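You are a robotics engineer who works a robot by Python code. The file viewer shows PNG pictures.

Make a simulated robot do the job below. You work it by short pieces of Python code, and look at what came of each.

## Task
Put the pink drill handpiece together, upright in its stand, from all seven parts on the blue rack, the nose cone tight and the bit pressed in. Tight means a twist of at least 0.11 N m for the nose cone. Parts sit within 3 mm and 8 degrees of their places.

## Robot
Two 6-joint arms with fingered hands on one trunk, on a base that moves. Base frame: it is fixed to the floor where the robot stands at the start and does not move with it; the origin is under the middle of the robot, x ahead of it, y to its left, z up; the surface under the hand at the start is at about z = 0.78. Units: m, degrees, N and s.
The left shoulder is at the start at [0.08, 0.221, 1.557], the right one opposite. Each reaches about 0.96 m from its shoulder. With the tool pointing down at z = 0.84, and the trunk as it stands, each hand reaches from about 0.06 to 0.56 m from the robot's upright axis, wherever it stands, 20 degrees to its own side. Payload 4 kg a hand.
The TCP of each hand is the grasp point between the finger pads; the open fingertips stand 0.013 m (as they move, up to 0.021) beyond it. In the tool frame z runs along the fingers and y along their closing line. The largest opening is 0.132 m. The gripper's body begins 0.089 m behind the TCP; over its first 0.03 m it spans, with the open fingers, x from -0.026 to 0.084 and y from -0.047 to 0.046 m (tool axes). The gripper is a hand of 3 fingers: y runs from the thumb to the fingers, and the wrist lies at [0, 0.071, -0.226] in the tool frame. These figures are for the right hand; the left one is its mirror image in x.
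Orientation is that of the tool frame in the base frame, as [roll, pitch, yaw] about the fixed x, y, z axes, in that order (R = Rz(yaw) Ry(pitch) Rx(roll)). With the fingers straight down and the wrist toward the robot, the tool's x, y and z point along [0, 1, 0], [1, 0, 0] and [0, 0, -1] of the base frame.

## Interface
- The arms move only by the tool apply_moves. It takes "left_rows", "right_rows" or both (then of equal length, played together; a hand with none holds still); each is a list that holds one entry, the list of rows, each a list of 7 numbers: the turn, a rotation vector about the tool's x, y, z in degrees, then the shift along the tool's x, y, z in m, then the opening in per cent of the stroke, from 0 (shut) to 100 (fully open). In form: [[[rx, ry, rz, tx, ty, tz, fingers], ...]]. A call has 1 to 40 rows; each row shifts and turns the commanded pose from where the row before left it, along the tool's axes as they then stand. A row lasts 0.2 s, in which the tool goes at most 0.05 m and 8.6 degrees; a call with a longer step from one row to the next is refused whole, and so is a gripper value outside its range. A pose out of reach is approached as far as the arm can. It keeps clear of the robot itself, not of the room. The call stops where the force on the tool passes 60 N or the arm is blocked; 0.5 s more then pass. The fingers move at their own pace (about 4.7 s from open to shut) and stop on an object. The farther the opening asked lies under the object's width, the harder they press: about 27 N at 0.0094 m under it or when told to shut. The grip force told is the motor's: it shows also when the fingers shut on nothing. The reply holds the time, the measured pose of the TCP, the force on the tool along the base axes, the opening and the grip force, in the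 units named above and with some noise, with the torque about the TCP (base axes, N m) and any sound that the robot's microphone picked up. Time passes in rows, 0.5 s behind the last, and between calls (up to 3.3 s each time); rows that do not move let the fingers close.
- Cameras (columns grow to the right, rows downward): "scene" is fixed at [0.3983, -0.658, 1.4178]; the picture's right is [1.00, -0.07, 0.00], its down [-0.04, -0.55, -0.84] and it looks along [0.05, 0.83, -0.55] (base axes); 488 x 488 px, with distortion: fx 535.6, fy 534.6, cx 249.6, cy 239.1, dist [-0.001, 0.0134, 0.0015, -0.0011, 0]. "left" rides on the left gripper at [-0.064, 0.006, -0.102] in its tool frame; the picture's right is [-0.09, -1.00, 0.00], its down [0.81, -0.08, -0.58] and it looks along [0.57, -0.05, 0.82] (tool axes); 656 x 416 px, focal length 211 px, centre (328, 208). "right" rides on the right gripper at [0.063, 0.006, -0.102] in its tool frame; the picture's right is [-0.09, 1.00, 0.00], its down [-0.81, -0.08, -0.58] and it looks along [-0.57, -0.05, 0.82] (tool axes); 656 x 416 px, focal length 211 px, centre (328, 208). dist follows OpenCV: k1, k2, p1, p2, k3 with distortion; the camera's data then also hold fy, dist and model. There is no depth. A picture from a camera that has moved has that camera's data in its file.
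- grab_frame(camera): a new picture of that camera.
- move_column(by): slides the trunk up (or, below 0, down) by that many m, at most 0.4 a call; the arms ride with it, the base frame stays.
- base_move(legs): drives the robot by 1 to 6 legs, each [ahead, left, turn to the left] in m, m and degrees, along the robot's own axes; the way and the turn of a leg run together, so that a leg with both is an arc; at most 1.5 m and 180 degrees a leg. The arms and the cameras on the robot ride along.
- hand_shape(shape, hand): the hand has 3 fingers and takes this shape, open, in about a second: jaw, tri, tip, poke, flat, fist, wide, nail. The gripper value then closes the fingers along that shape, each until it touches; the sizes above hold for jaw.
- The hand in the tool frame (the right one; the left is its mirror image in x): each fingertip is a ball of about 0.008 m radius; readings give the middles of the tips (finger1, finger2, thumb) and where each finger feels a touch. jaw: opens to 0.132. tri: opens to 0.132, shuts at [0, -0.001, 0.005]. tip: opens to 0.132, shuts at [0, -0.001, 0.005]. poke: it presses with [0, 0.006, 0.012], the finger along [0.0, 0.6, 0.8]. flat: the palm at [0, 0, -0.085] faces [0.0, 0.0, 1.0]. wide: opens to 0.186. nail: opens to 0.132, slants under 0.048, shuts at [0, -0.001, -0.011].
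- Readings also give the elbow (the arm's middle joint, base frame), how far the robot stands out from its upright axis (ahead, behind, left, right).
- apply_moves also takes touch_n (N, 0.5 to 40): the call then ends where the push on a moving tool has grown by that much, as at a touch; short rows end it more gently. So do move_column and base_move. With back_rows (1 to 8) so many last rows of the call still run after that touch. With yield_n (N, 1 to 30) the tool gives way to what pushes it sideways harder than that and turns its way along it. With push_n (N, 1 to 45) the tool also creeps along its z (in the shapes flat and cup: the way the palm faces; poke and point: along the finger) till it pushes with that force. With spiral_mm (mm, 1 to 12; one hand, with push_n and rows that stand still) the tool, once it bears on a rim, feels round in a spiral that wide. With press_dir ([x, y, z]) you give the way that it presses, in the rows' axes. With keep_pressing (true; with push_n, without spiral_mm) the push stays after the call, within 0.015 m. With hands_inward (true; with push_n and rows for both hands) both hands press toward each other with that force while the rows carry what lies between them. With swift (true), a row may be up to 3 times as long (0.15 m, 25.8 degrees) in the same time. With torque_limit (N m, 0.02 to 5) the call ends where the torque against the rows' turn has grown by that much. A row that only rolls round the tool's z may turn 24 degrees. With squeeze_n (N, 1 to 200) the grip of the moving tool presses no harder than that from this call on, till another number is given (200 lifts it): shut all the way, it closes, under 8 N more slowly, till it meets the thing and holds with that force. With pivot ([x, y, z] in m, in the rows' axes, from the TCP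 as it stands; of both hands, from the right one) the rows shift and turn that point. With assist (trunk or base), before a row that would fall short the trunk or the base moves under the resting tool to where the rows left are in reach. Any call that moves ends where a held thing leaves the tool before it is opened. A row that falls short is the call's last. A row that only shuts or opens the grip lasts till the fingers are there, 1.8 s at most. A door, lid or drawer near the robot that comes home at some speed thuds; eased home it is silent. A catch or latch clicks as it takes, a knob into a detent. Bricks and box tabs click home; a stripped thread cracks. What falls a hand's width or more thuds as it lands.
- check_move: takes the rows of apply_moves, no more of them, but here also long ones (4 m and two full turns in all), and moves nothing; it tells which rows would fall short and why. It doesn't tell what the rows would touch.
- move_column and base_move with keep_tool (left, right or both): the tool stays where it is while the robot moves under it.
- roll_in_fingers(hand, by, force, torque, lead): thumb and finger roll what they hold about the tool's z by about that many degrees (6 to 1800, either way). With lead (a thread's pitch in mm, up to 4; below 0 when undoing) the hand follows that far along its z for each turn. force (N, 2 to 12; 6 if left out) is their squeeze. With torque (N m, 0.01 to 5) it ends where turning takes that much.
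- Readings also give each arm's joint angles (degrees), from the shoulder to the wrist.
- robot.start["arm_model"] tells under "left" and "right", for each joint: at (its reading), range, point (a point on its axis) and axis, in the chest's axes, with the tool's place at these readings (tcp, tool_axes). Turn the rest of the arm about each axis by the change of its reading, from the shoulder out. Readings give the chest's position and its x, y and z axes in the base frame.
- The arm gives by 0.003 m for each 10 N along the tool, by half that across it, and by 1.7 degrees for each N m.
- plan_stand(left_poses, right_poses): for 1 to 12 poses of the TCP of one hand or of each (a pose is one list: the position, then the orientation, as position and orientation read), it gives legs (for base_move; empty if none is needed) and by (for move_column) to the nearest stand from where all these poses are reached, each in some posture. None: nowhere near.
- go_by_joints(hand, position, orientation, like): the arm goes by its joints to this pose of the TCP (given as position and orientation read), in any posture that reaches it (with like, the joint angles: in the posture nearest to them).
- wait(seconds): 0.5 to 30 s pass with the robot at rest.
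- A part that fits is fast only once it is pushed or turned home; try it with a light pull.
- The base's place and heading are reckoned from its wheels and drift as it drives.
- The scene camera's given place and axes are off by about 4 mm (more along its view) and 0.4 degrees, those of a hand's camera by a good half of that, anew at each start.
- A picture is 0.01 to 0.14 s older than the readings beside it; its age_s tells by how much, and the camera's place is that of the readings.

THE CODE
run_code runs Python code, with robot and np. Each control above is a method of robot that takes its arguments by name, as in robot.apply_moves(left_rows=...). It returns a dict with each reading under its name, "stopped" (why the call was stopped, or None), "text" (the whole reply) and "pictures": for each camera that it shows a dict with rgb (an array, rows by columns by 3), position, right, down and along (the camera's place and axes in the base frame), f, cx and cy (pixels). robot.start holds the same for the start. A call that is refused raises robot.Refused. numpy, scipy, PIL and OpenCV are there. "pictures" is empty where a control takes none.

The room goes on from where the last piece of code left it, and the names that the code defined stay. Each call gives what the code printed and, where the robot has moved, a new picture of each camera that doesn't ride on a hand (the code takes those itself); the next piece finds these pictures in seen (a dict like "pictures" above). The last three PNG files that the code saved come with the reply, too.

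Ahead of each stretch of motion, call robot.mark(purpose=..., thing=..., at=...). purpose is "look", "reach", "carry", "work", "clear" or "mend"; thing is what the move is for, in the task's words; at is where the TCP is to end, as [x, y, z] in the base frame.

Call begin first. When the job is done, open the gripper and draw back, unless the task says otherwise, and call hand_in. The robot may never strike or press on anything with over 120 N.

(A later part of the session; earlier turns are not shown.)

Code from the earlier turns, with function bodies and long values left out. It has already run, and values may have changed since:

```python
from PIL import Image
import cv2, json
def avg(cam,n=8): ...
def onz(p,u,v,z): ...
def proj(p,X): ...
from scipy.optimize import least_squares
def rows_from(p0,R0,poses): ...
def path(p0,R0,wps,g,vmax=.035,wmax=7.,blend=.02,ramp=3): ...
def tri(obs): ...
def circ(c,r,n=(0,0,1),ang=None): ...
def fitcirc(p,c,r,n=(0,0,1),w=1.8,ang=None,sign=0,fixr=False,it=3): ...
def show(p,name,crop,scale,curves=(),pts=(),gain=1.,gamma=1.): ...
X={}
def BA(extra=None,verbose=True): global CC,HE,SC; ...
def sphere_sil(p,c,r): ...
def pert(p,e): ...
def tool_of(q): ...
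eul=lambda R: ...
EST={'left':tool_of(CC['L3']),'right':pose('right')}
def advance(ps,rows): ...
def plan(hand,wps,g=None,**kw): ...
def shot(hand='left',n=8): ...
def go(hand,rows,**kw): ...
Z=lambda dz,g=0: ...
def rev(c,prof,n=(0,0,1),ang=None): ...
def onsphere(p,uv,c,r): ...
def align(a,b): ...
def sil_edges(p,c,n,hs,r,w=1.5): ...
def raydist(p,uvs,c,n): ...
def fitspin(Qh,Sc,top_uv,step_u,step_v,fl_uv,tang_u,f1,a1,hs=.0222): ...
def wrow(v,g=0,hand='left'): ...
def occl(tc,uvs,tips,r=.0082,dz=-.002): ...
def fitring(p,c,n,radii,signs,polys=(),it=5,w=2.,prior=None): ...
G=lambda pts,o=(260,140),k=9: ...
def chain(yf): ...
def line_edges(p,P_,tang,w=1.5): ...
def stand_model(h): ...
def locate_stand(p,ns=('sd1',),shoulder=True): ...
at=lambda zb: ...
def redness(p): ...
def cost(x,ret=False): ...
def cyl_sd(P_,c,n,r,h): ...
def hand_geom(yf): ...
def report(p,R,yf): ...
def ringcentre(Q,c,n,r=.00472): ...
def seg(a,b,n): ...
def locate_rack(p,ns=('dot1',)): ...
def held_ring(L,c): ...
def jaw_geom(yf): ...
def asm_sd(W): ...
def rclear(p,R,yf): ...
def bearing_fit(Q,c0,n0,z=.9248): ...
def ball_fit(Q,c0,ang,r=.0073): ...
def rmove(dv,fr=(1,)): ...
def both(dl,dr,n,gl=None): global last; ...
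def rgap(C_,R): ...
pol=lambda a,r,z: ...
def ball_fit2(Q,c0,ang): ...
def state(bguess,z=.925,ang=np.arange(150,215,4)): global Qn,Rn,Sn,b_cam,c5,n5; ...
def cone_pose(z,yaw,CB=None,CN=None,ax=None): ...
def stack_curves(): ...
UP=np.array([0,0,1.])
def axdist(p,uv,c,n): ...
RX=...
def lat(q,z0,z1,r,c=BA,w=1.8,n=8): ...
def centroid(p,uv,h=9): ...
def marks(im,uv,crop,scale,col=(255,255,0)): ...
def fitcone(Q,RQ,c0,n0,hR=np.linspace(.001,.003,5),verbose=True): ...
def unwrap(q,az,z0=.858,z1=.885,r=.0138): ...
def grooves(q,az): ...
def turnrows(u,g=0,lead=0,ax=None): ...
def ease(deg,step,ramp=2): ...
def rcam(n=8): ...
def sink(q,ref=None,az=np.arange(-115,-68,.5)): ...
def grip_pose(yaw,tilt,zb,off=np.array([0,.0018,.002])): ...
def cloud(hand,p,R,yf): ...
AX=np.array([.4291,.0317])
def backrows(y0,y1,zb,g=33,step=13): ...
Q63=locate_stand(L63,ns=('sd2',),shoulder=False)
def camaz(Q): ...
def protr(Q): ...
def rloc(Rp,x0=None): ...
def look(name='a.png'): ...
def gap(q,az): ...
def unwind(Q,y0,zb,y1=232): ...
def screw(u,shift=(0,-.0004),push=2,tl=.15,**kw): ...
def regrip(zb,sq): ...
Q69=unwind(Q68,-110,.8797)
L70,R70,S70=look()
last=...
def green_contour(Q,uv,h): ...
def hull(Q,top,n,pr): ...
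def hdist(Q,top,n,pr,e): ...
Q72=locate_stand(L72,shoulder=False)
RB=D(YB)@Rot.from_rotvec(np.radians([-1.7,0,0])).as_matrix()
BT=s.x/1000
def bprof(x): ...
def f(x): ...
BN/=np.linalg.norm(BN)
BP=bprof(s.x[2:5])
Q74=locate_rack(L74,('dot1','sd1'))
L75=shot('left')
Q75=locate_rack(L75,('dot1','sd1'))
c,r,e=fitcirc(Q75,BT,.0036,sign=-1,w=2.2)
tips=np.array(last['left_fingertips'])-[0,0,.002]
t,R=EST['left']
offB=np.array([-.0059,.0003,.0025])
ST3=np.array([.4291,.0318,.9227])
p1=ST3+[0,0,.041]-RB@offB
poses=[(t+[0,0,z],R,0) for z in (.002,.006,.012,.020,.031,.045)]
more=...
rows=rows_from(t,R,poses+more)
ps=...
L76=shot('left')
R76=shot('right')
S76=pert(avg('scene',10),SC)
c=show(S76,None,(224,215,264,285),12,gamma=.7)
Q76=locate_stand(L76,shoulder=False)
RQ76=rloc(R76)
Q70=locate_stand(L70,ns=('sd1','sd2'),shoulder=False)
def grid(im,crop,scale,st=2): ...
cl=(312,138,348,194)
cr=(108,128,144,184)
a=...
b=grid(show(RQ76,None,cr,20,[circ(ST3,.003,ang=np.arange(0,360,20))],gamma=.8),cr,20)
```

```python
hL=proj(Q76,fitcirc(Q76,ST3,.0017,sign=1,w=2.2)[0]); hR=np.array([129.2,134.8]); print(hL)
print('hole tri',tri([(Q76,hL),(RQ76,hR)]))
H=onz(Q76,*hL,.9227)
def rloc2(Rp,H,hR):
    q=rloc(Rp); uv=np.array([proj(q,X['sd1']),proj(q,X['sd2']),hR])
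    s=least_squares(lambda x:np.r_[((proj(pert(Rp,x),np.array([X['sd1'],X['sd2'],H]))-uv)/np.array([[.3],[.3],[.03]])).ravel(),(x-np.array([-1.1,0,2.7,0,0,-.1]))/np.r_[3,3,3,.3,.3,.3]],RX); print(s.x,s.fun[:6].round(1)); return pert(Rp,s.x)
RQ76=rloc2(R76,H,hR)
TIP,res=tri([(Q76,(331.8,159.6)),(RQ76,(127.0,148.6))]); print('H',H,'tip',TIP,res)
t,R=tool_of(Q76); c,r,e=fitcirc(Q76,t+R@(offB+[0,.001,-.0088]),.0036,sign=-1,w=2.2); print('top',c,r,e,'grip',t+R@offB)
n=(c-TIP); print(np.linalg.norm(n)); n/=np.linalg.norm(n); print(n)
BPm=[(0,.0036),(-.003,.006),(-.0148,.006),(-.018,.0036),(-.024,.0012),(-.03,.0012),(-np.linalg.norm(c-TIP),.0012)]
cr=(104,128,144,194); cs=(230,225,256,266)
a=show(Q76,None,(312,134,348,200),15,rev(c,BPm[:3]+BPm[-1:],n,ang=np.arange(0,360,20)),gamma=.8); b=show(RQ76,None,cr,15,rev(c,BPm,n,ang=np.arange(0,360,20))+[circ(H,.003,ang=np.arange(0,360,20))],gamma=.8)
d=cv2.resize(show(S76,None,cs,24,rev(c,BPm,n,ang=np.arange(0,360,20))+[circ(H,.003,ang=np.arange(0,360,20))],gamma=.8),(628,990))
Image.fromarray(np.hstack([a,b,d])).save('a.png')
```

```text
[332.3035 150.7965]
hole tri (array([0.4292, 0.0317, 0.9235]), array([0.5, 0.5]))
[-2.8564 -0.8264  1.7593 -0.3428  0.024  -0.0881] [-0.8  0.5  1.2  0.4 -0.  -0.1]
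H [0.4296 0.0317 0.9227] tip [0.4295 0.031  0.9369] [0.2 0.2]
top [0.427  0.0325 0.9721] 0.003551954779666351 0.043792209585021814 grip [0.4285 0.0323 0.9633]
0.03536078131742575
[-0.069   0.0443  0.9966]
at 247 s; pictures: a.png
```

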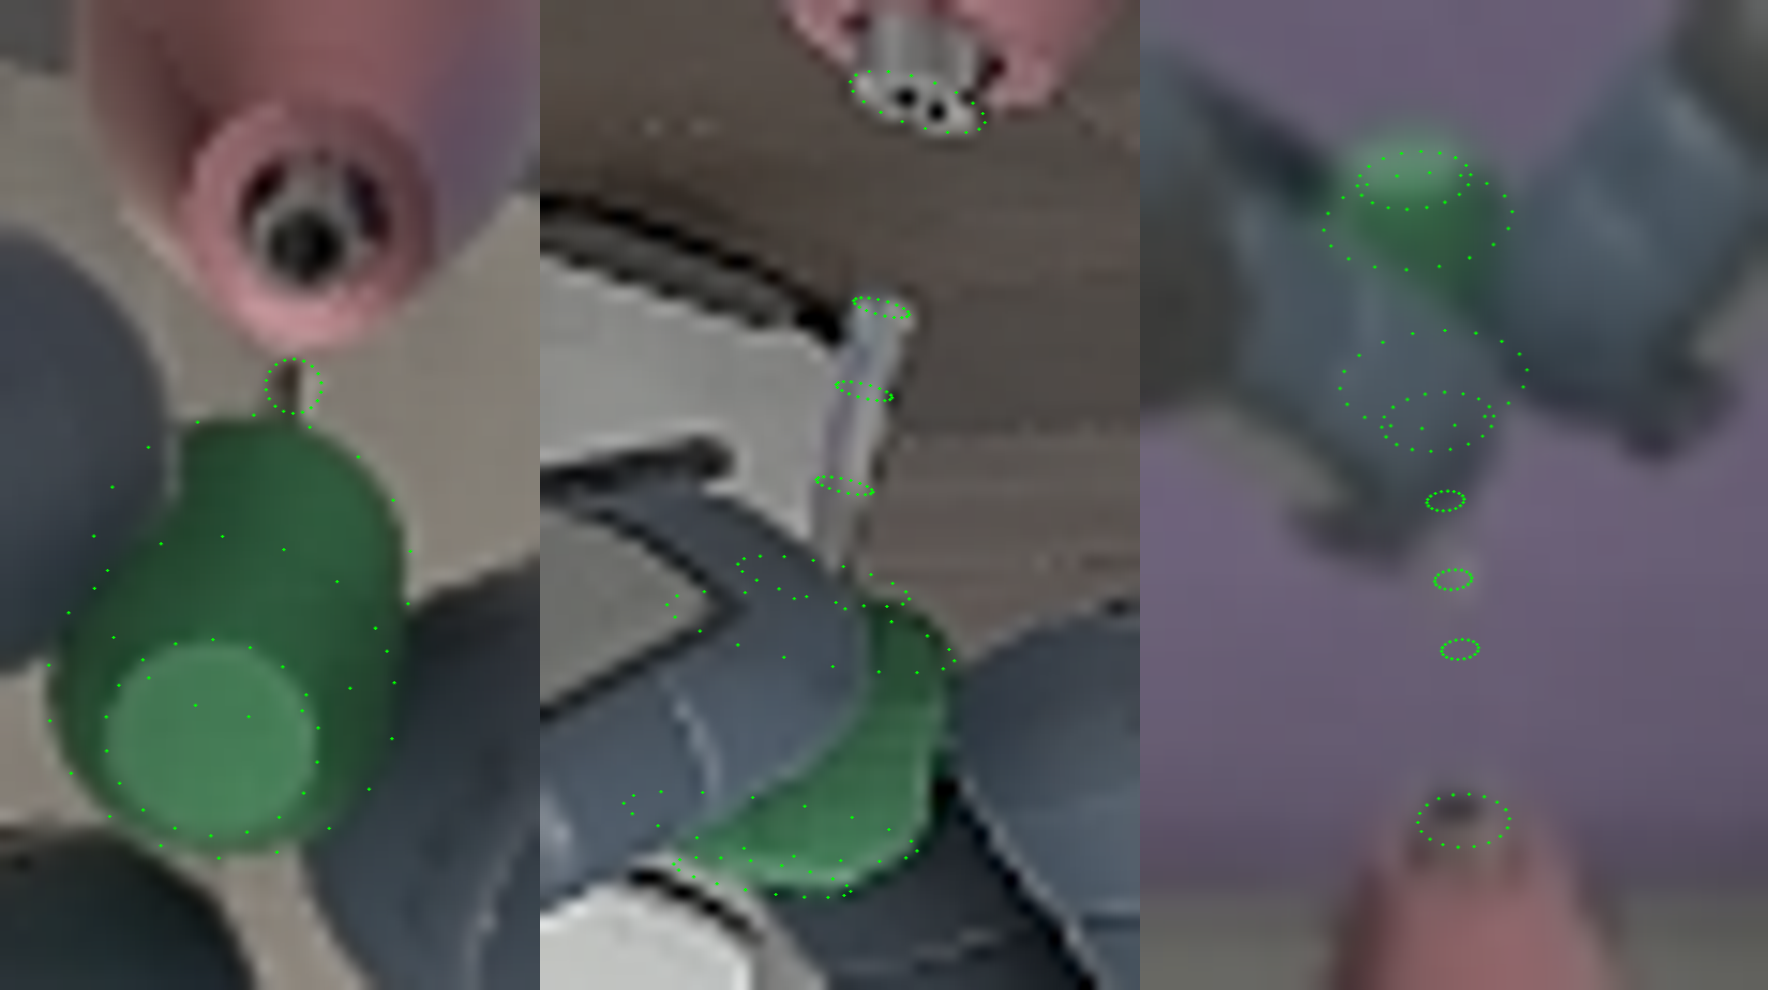

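```python
EST['left']=tool_of(Q76); t,R=EST['left']; TT=R.T@(TIP-t); TN=R.T@n; print(TT,TN)
R1=align(n,UP).as_matrix()@R; p1=H+[0,0,.0025]-R1@TT; print((p1-t)*1000,eul(R1))
go('left',plan('left',[(p1,R1)],g=0,vmax=.005,wmax=2,ramp=1.5))
def bitlook():
    L=shot('left',12); Rp=shot('right',12); Q=locate_stand(L,shoulder=False); t,R=tool_of(Q)
    RQ=rloc(Rp); tip=t+R@TT; print('tip pred',tip,'L',proj(Q,tip),proj(Q,H),'R',proj(RQ76,tip),'dots',proj(RQ,X['sd1'])-proj(rloc(R76),X['sd1']),proj(RQ,X['sd2'])-proj(rloc(R76),X['sd2']))
    c,r,e=fitcirc(Q,tip+R@TN*.0354,.0036,R@TN,sign=-1,w=2.2); print('top px',proj(Q,c),'top',c)
    cl=(314,142,350,194); cr=(110,118,146,170)
    a=grid(show(Q,None,cl,20,gamma=.8),cl,20); b=grid(show(RQ,None,cr,20,gamma=.8),cr,20); Image.fromarray(np.hstack([a,b])).save('a.png'); return Q,Rp
Q77,R77=bitlook()
```

```text
[-0.0044 -0.0013  0.0289] [-0.0506  0.0927 -0.9944]
[  2.1084  -0.5086 -11.961 ] [174.67   2.9  -84.82]
t 248.2 stop: None | pos [0.4329, 0.0259, 0.9533] ori [174.6, 2.6, -84.8] F [0.5, -1.1, -0.8] M [0.01, 0.02, 0.0] open 0.003 grip 2.8
   meas-pred mm [ 1.4 -0.1 -0.5] tips [[-0.0113, 0.0125, 0.0055], [0.0129, 0.0062, 0.0036], [0.0001, -0.0104, 0.004]]
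   > left_touch: [[-0.0093, 0.0063, 0.0049], -, [-0.002, -0.0047, 0.0046]]
stand locate [-0.3   1.32 -0.22 -0.05 -0.02 -0.02 31.88] 44 0 tool [0.4316 0.0251 0.9545] [174.67   2.65 -84.72]
tip pred [0.4298 0.0307 0.9258] L [331.5471 159.7209] [332.0058 156.5889] R [129.349 137.581] dots [-0.1944  0.5339] [-0.0639  0.4369]
top px [326.1123 183.2318] top [0.4297 0.0309 0.9612]
at 248 s; pictures: scene, a.png
```

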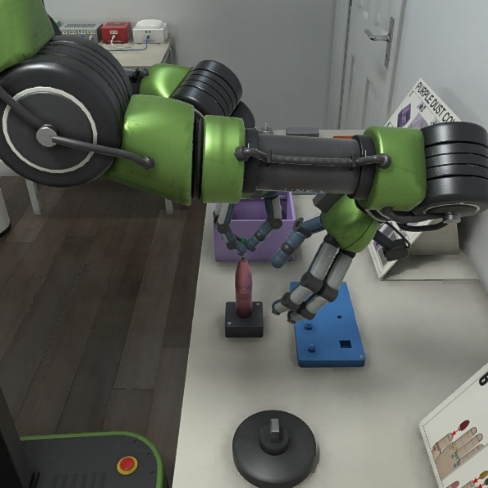

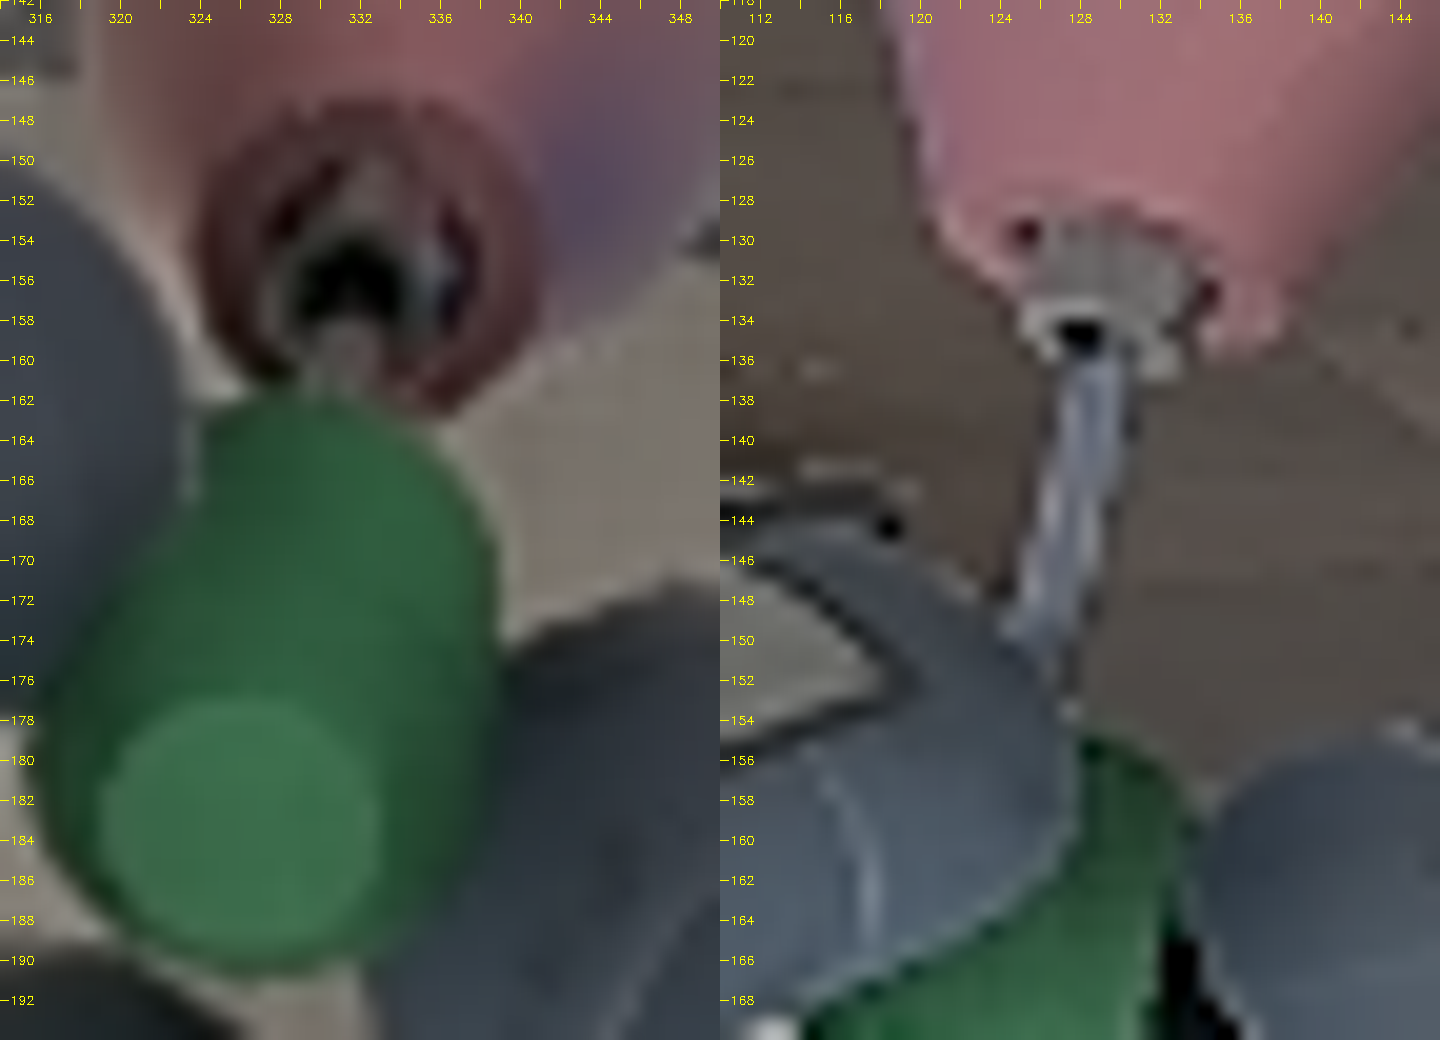

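```python
def f(d):
    P=H+d/1000
    l=proj(Q77,P)-proj(Q77,H)-np.array([331.3-331.5,159.6-156.7])
    a,b=proj(RQ76,P)-proj(RQ76,H),proj(RQ76,P+[0,0,.012])-proj(RQ76,H)
    xs=[a[0]+(b[0]-a[0])*(y-134.9-a[1])/(b[1]-a[1])-(x-129.05) for x,y in((128.5,140),(126.8,148))]
    return np.r_[l/.2,xs[0]/.25,xs[1]/.5,(a[1]-2.2)/.7]
s=least_squares(f,[0,0,2.]); print(s.x,s.fun,np.sqrt(np.diag(np.linalg.inv(s.jac.T@s.jac)))); dTIP=s.x/1000
```

```text
[ 0.2634 -1.0535  2.5135] [-0.1165  0.0473  0.1212 -0.5025 -0.1414] [0.1133 0.1877 0.5247]
at 248 s; pictures: none, as the robot has not moved
```

```python
EST['left']=tool_of(Q77)
go('left',[wrow([-.0003,.00115,-.001])])
Q78,R78=bitlook()
```

```text
t 248.7 stop: None | pos [0.4312, 0.0263, 0.9522] ori [174.6, 2.6, -84.8] F [-0.4, -0.2, 0.3] M [0.01, 0.01, 0.01] open 0.003 grip 2.8
   meas-pred mm [-0.1  0.  -1.3] tips [[-0.0113, 0.0125, 0.0055], [0.0129, 0.0062, 0.0036], [0.0001, -0.0104, 0.004]]
   > left_touch: [[-0.0096, 0.006, 0.0055], -, [-0.003, -0.0039, 0.0051]]
stand locate [-0.1   0.38 -0.11 -0.03 -0.01 -0.   31.8 ] 39 0 tool [0.4313 0.0257 0.9533] [174.72   2.55 -84.74]
tip pred [0.4295 0.0312 0.9246] L [331.5471 159.7209] [332.1176 158.0134] R [129.4137 136.6487] dots [-0.2462  0.2552] [-0.0688  0.2924]
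top px [326.1393 183.2394] top [0.4295 0.0315 0.96  ]
at 249 s; pictures: scene, a.png
```

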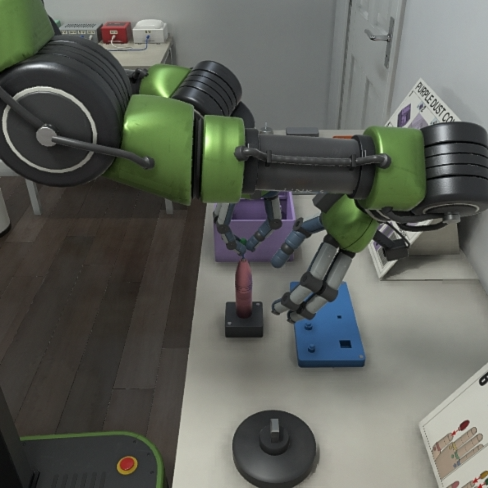

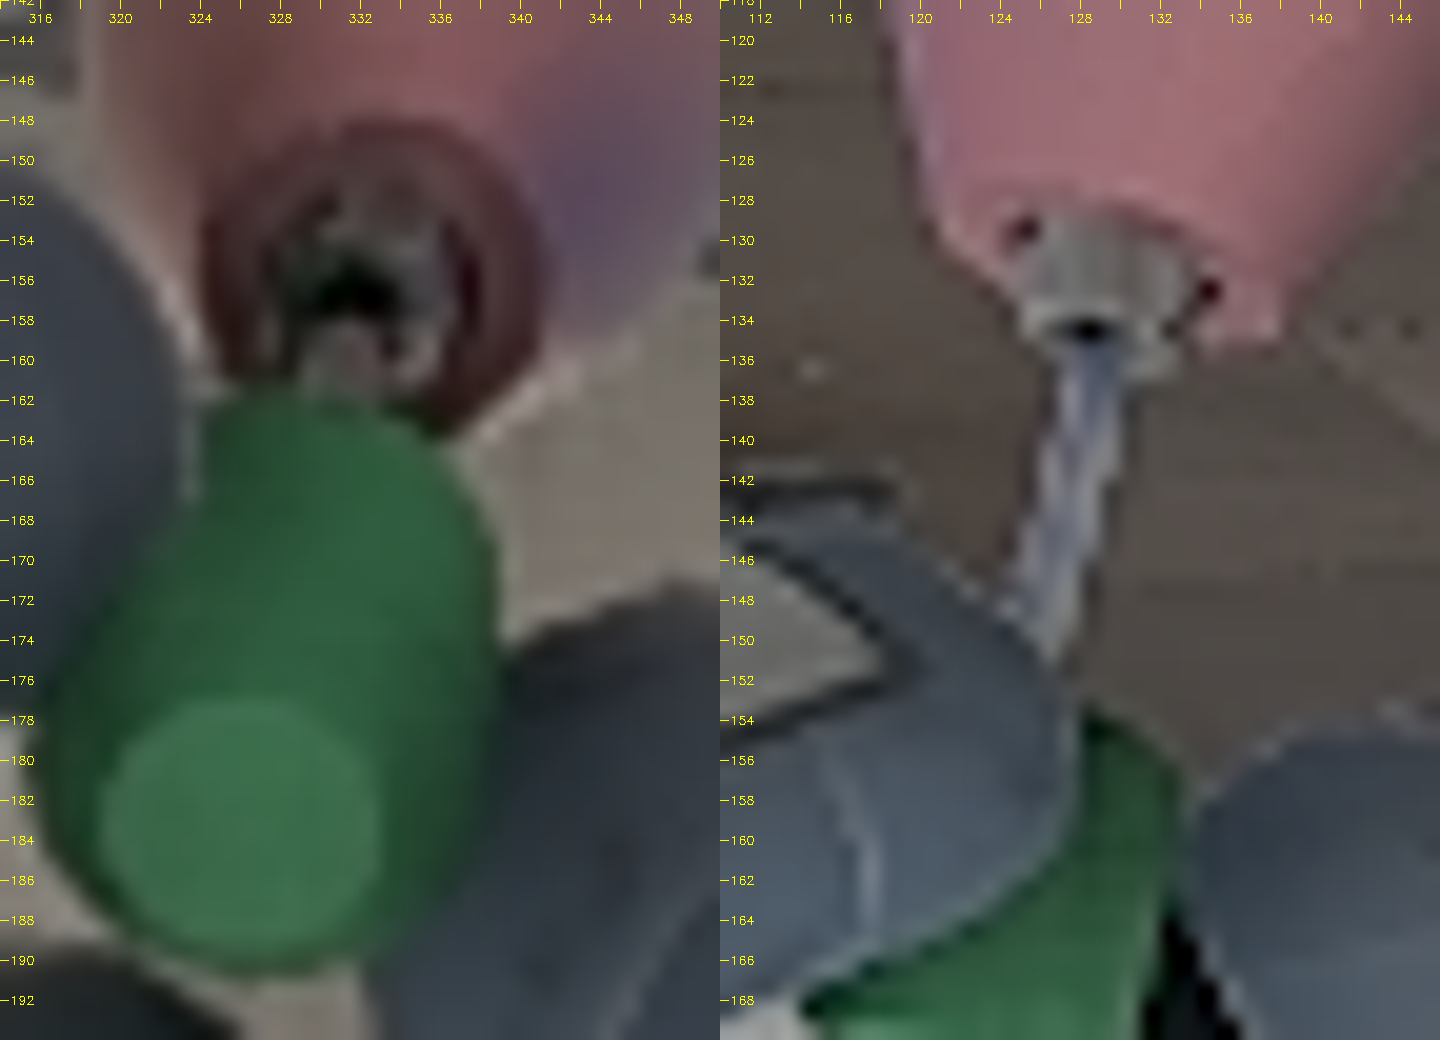

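```python
EST['left']=tool_of(Q78)
rows=[wrow([0,.0005,-.0003])]+[wrow([0,0,-.0007])]*5+[wrow([0,0,-.0011])]*10
go('left',rows,touch_n=1.6)
Q79,R79=bitlook()
```

```text
t 250.8 stop: stopped in row 8 (left hand): the force on the tool changed by as much as was asked; the commanded pose now lies on the row's line, as far along as the tool got | pos [0.4314, 0.0282, 0.9496] ori [174.6, 2.6, -84.8] F [0.0, 0.0, -0.2] M [0.0, 0.0, 0.03] open 0.003 grip 3.5
   meas-pred mm [ 0.1  2.  11.1] tips [[-0.0126, 0.012, 0.0051], [0.0129, 0.0062, 0.0036], [0.0001, -0.0104, 0.004]]
   > left_touch: [[-0.0084, 0.0061, 0.0052], -, [-0.0032, -0.0034, 0.0054]]
   > stopped in row 8 (left hand): the force on the tool changed by as much as was asked; the commanded pose now lies on the row's line, as far along as the tool got
stand locate [-0.2   0.31  0.45 -0.07 -0.   -0.04 31.74] 39 0 tool [0.4314 0.0274 0.95  ] [174.69   2.49 -84.74]
tip pred [0.4295 0.033  0.9214] L [331.5471 159.7209] [331.1317 162.2914] R [128.3067 133.7358] dots [-0.0657  0.4651] [0.0639 0.3363]
top px [326.3512 183.2092] top [0.4296 0.0333 0.9568]
at 251 s; pictures: scene, a.png
```

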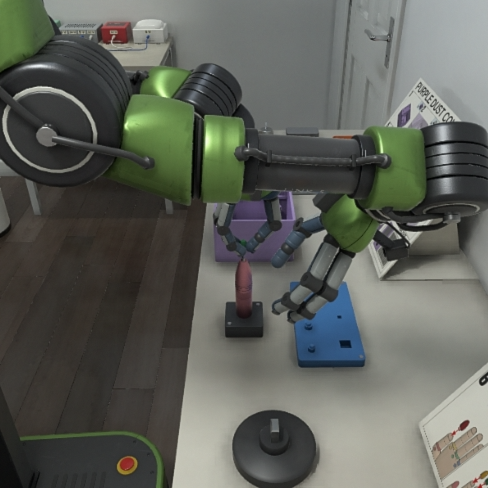

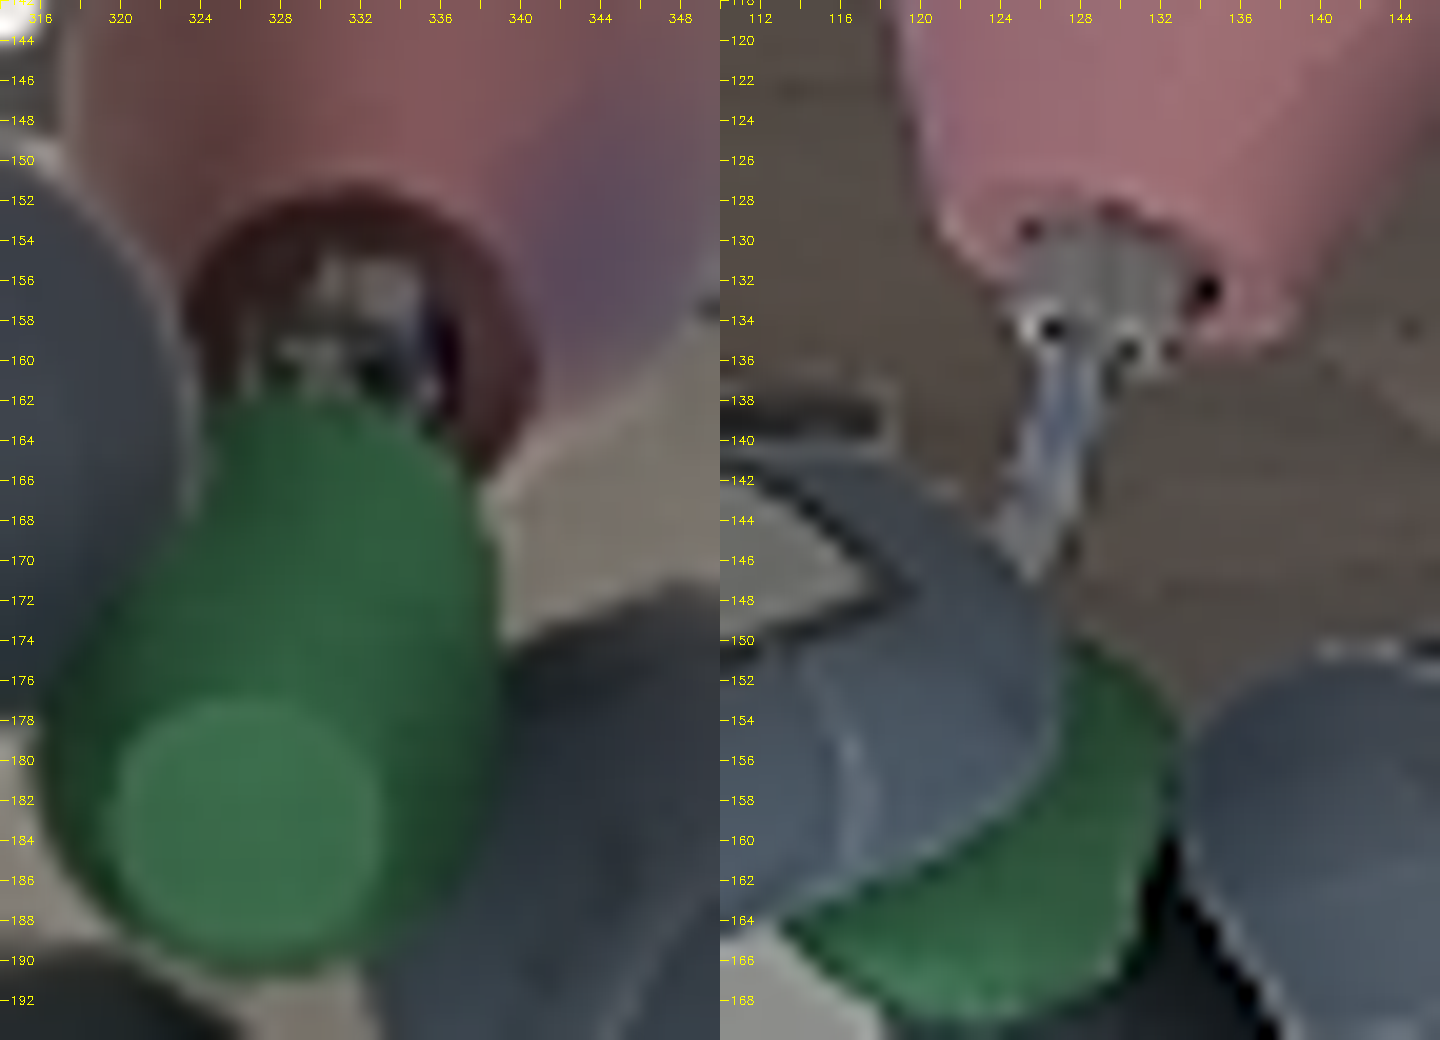

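```python
EST['left']=tool_of(Q79)
rows=[wrow([-.0001,-.0006,-.0001]),wrow([0,-.0005,-.0003])]+[wrow([0,0,-.0009])]*10
go('left',rows,touch_n=2.2)
Q80,R80=bitlook()
```

```text
t 252.3 stop: stopped in row 5 (left hand): the force on the tool changed by as much as was asked; the commanded pose now lies on the row's line, as far along as the tool got | pos [0.4318, 0.0258, 0.9487] ori [174.7, 2.6, -84.8] F [0.2, 0.0, 0.0] M [0.03, -0.04, 0.01] open 0.003 grip 3.0
   meas-pred mm [ 0.5 -0.5  8.1] tips [[-0.0121, 0.0109, 0.0043], [0.0129, 0.0062, 0.0036], [0.0001, -0.0104, 0.004]]
   > left_touch: [[-0.0089, 0.0061, 0.0056], -, [-0.0023, -0.0043, 0.0045]]
   > stopped in row 5 (left hand): the force on the tool changed by as much as was asked; the commanded pose now lies on the row's line, as far along as the tool got
stand locate [-0.48  0.19  0.02 -0.02 -0.06 -0.   31.7 ] 39 0 tool [0.4314 0.0258 0.9489] [174.69   2.54 -84.8 ]
tip pred [0.4296 0.0313 0.9202] L [331.5471 159.7209] [331.426  160.4802] R [130.2246 132.4569] dots [-0.1883  0.3957] [-0.0609  0.3245]
top px [326.3456 183.9829] top [0.4297 0.0312 0.9556]
at 252 s; pictures: scene, a.png
```

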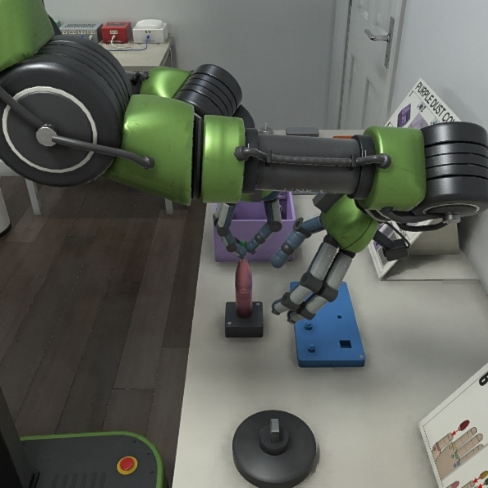

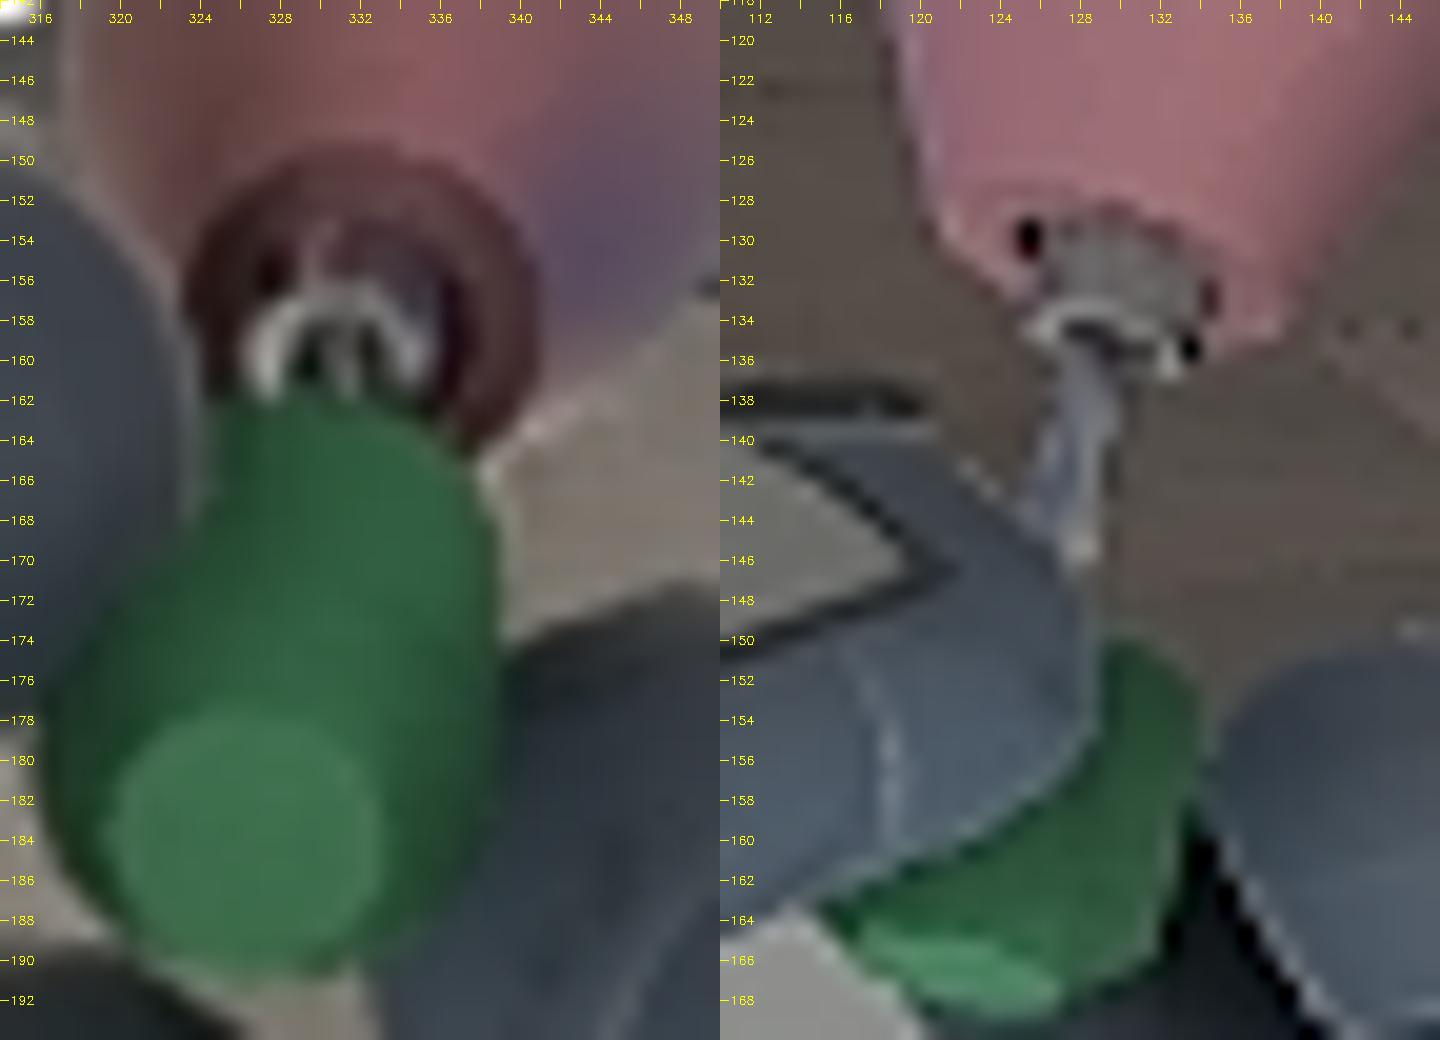

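```python
def rcam2(Rp):
    q=rloc(Rp); q0=rloc(R76); d=np.mean([proj(q,X[n])-proj(q0,X[n]) for n in('sd1','sd2')],0)
    return dict(RQ76,rgb=Rp['rgb'],cx=RQ76['cx']+d[0],cy=RQ76['cy']+d[1])
def bittop(Q,Rp,c0=None):
    t,R=tool_of(Q); RQ=rcam2(Rp); c0=t+R@(TT+TN*.0354) if c0 is None else c0
    c,r,e=fitcirc(Q,c0,.0036,sign=-1,w=2.2); uL=proj(Q,c)
    er=sil_edges(RQ,c,UP,np.linspace(-.012,-.004,9),.006,w=1.8); d=axdist(RQ,er,c,UP).reshape(-1,2)
    print('top by left',c,round(r*1000,2),'right silhouettes',np.median(d,0)); return c,RQ
ims=[]
for Q,Rp in ((Q77,R77),(Q78,R78),(Q79,R79),(Q80,R80)):
    c,RQ=bittop(Q,Rp); ims.append(show(RQ,None,(110,124,140,178),15,rev(c,BPm[:3]+[(-.024,.0012),(-.03,.0012)],UP,ang=np.arange(0,360,20))+[circ(H,.003,ang=np.arange(0,360,20))],gamma=.8))
Image.fromarray(np.hstack(ims)).save('a.png')
print(tri([(Q80,(326.35,183.98)),(rcam2(R80),(121.9,166.6))]), tri([(Q80,(330.8,160.0)),(rcam2(R80),(129.4,135.0))]))
```

```text
top by left [0.4297 0.0309 0.9612] 3.51 right silhouettes [ 5.9981 -5.474 ]
top by left [0.4294 0.0315 0.96  ] 3.51 right silhouettes [ 5.9981 -5.765 ]
top by left [0.4296 0.0333 0.9568] 3.49 right silhouettes [ 6.2561 -7.0463]
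top by left [0.4297 0.0312 0.9556] 3.5 right silhouettes [ 6.0624 -4.9961]
(array([0.4298, 0.0308, 0.9546]), array([0.1, 0.1])) (array([0.4292, 0.0318, 0.9223]), array([0.1, 0.1]))
at 252 s; pictures: a.png
```

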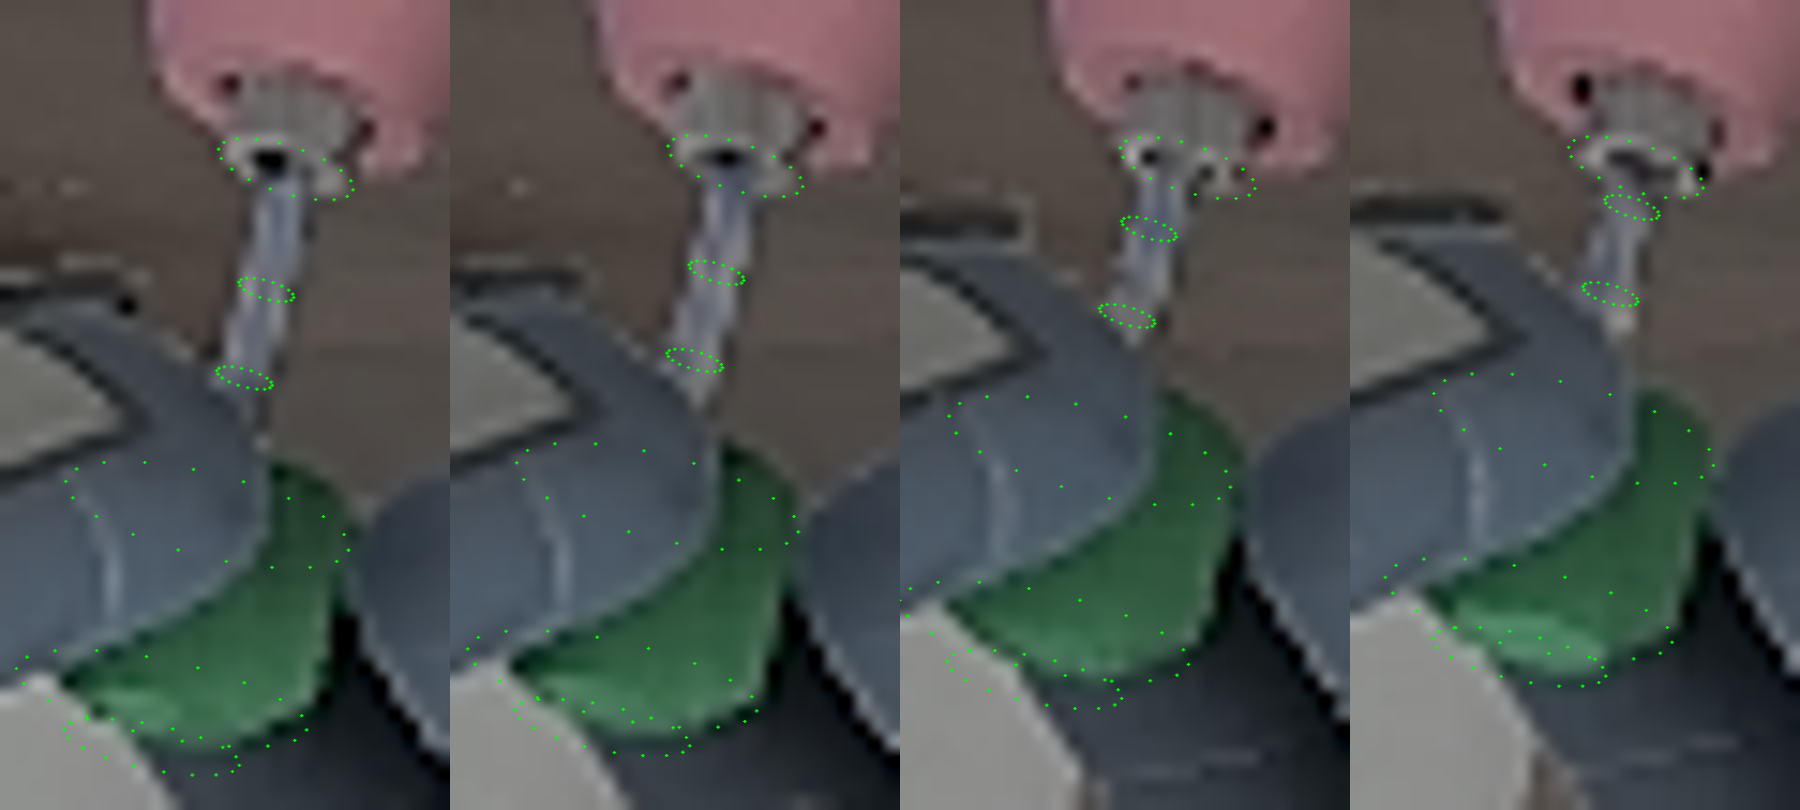

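```python
EST['left']=tool_of(Q80)
robot.mark(purpose='work',thing='bit',at=[float(v) for v in EST['left'][0]-[0,0,.009]])
rows=[wrow([-.0003,.0003,0]),Z(0,0)]+[wrow([0,0,-.0008])]*7
go('left',rows,squeeze_n=16,touch_n=11)
Q81,R81=bitlook()
```

```text
t 254.5 stop: None | pos [0.4311, 0.0263, 0.9463] ori [174.7, 2.6, -84.8] F [-0.1, 0.4, 3.5] M [0.03, 0.02, 0.0] open 0.0031 grip 16.1
   meas-pred mm [-0.   0.2  3. ] tips [[-0.0124, 0.012, 0.005], [0.0122, 0.0002, 0.0012], [-0.0001, -0.0081, 0.0027]]
   > left_touch: [[-0.0083, 0.0073, 0.0046], -, [-0.0021, -0.0027, 0.0034]]
stand locate [ 0.22  0.39 -0.29 -0.04  0.03 -0.04 31.54] 37 0 tool [0.4314 0.0265 0.9451] [174.78   2.5  -84.73]
tip pred [0.4296 0.032  0.9165] L [331.5471 159.7209] [330.7532 163.6226] R [130.3953 129.0148] dots [0.0285 0.09  ] [-0.005  0.076]
top px [322.6407 183.7605] top [0.4278 0.0316 0.9519]
at 255 s; pictures: scene, a.png
```

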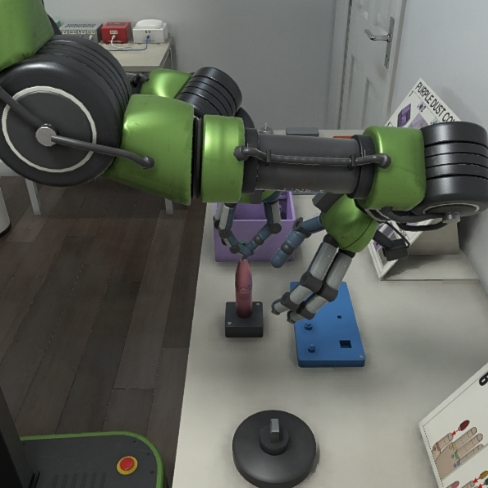

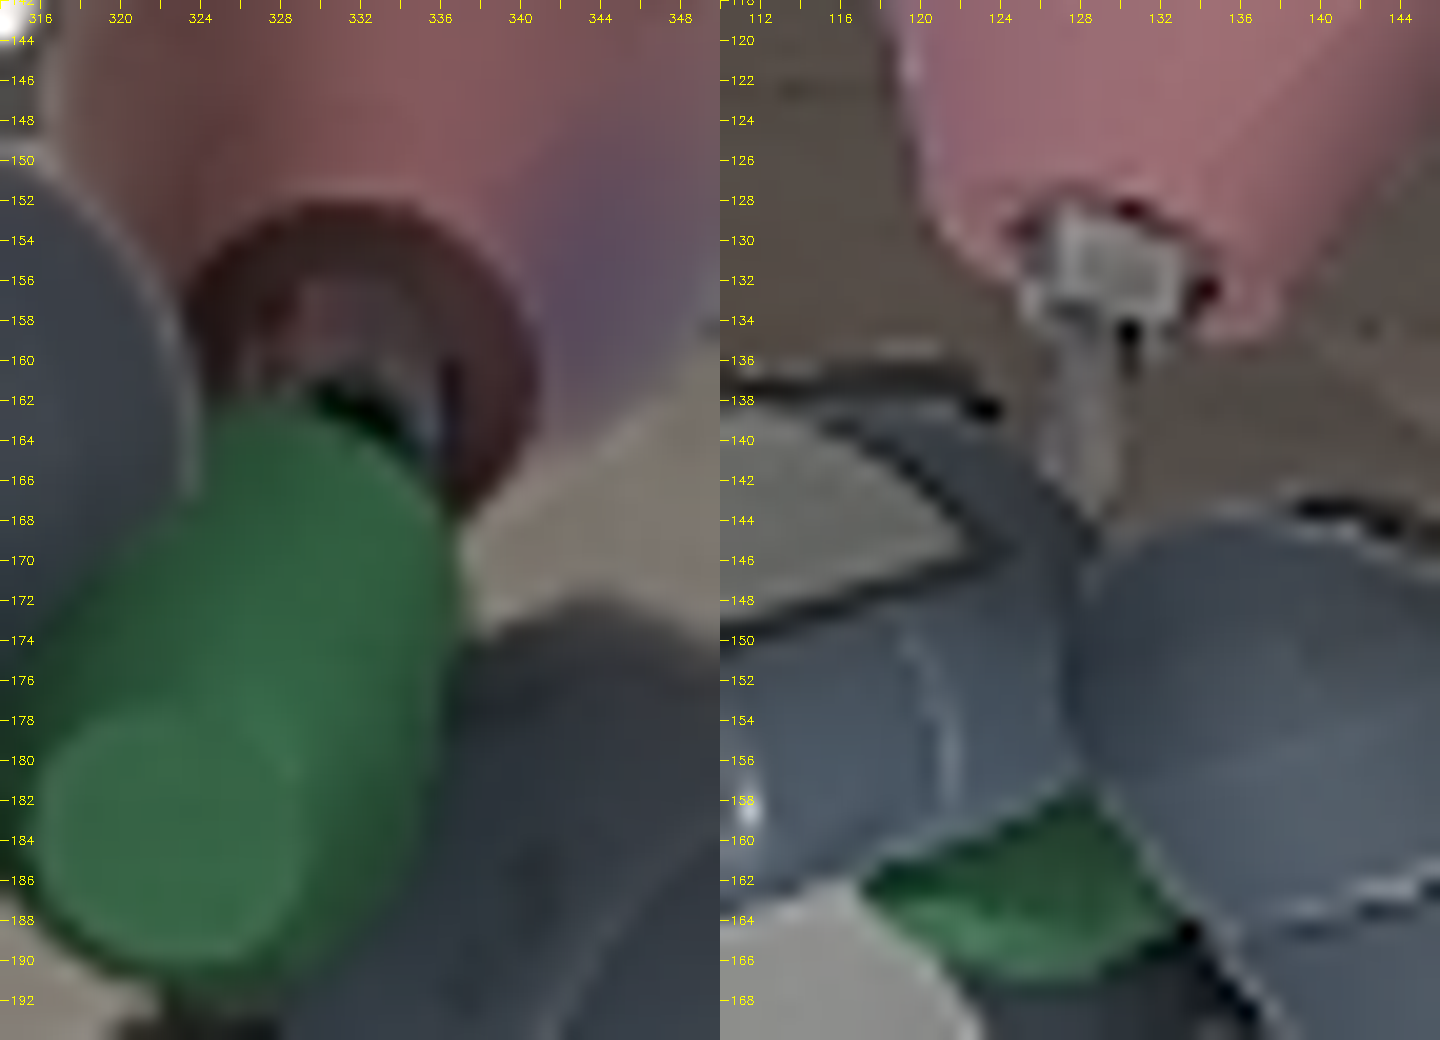

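```python
RQ=rcam2(R81); print(tri([(Q81,(322.64,183.76)),(RQ,(123.2,164.7))]))
S81=pert(avg('scene',10),SC)
c=tri([(Q81,(322.64,183.76)),(RQ,(123.2,164.7))])[0]; n=c-np.array([.4293,.0318,.9227]); n/=np.linalg.norm(n); print(n)
cur=rev(c,BPm[:3]+[(-.024,.0012),(-.03,.0012)],n,ang=np.arange(0,360,20))
t,R=tool_of(Q81); tips=np.array(last['left_fingertips'])-[0,0,.002]
a=show(Q81,None,(280,135,380,235),8,cur+[sphere_sil(Q81,t+R@p,.008) for p in tips],gamma=.7); b=show(RQ,None,(100,120,150,186),12,cur,gamma=.8); d=show(S81,None,(228,230,258,270),20,cur,gamma=.8)
Image.fromarray(np.hstack([a[:792],b,d[:792]])).save('a.png'); print('head in tool',R.T@(c-n*.0095-t)*1000)
```

```text
(array([0.428 , 0.0319, 0.9521]), array([0.3, 0.3]))
[-0.0425  0.004   0.9991]
head in tool [-5.5302  2.1487  2.9373]
at 255 s; pictures: a.png
```

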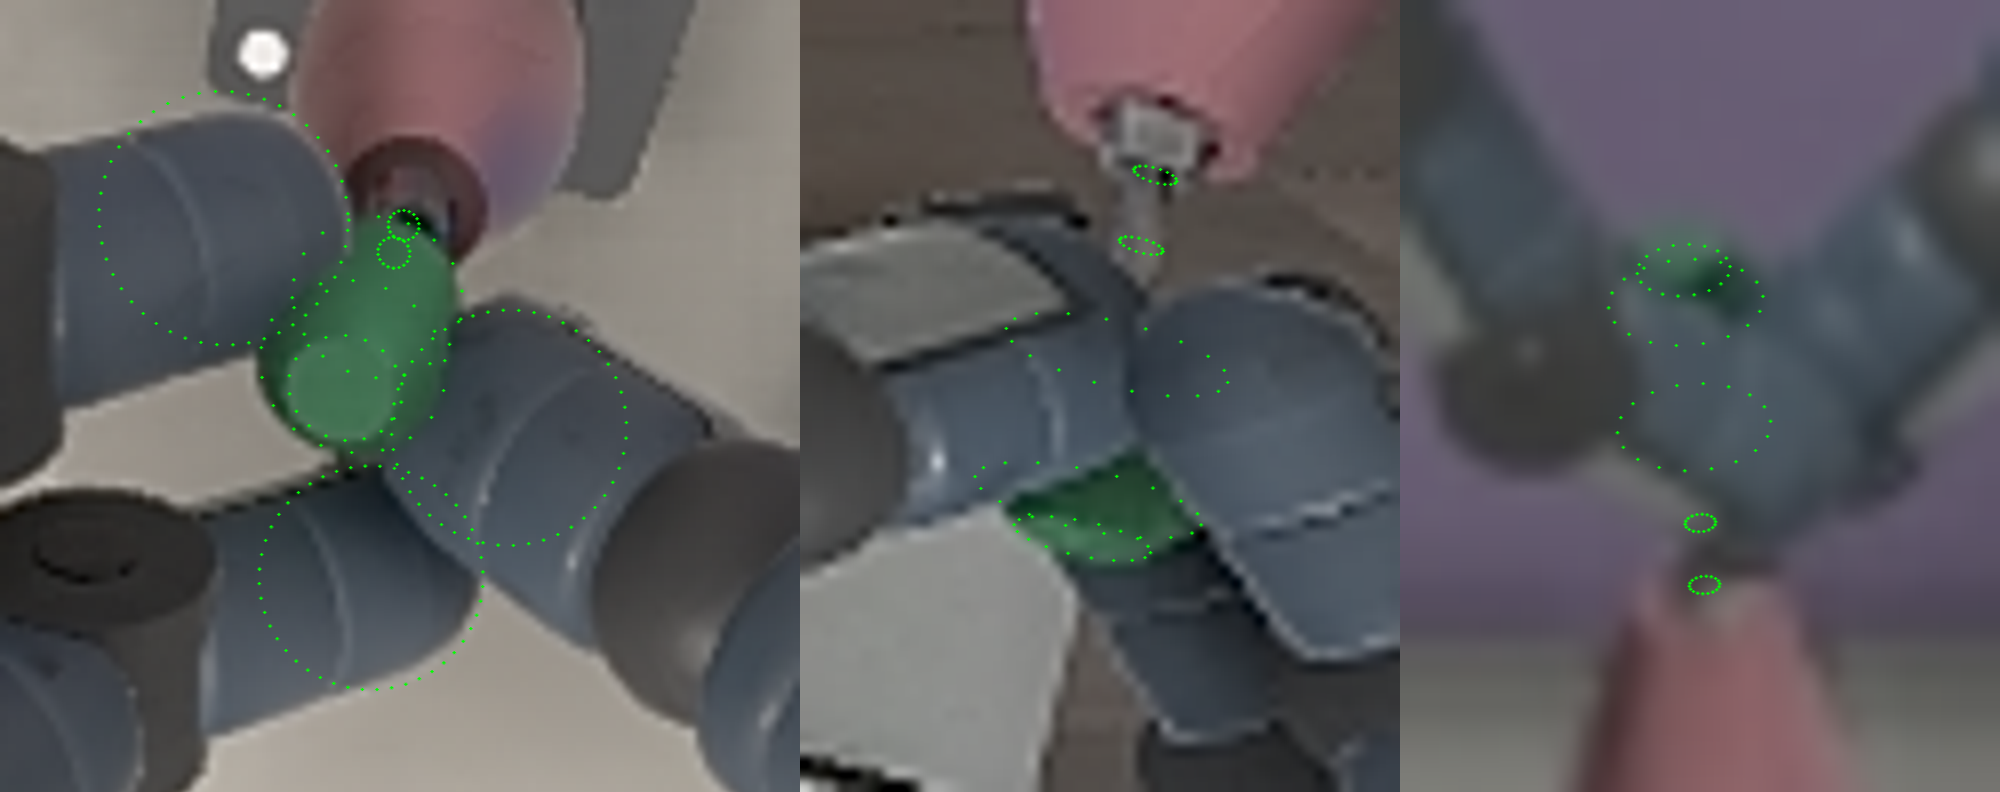

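```python
EST['left']=tool_of(Q81)
rows=[wrow([.0004,0,-.0005])]*2+[wrow([0,0,-.0009])]*13
go('left',rows,touch_n=8)
Q82,R82=bitlook()
```

```text
t 257.8 stop: stopped in row 14 (left hand): the force on the tool changed by as much as was asked; the commanded pose now lies on the row's line, as far along as the tool got | pos [0.4335, 0.025, 0.9388] ori [174.7, 2.6, -84.9] F [-0.6, 1.0, 3.5] M [0.01, 0.0, 0.01] open 0.0031 grip 16.2
   meas-pred mm [ 1.3 -1.5  6.4] tips [[-0.0111, 0.0113, 0.0047], [0.0127, -0.0001, 0.0007], [-0.0001, -0.0081, 0.0027]]
   > left_touch: [[-0.0086, 0.0073, 0.0039], -, [-0.0019, -0.0022, 0.0037]]
   > heard: snap
   > stopped in row 14 (left hand): the force on the tool changed by as much as was asked; the commanded pose now lies on the row's line, as far along as the tool got
stand locate [ 0.16 -0.45 -0.25  0.05  0.01  0.03 31.6 ] 41 0 tool [0.4337 0.0263 0.9389] [174.75   2.66 -84.85]
tip pred [0.4318 0.0319 0.9103] L [331.5471 159.7209] [326.213  166.2499] R [129.5647 121.6289] dots [0.1771 0.7521] [0.1713 0.51  ]
top px [323.8531 184.2871] top [0.4308 0.0312 0.9457]
at 258 s; pictures: scene, a.png
```

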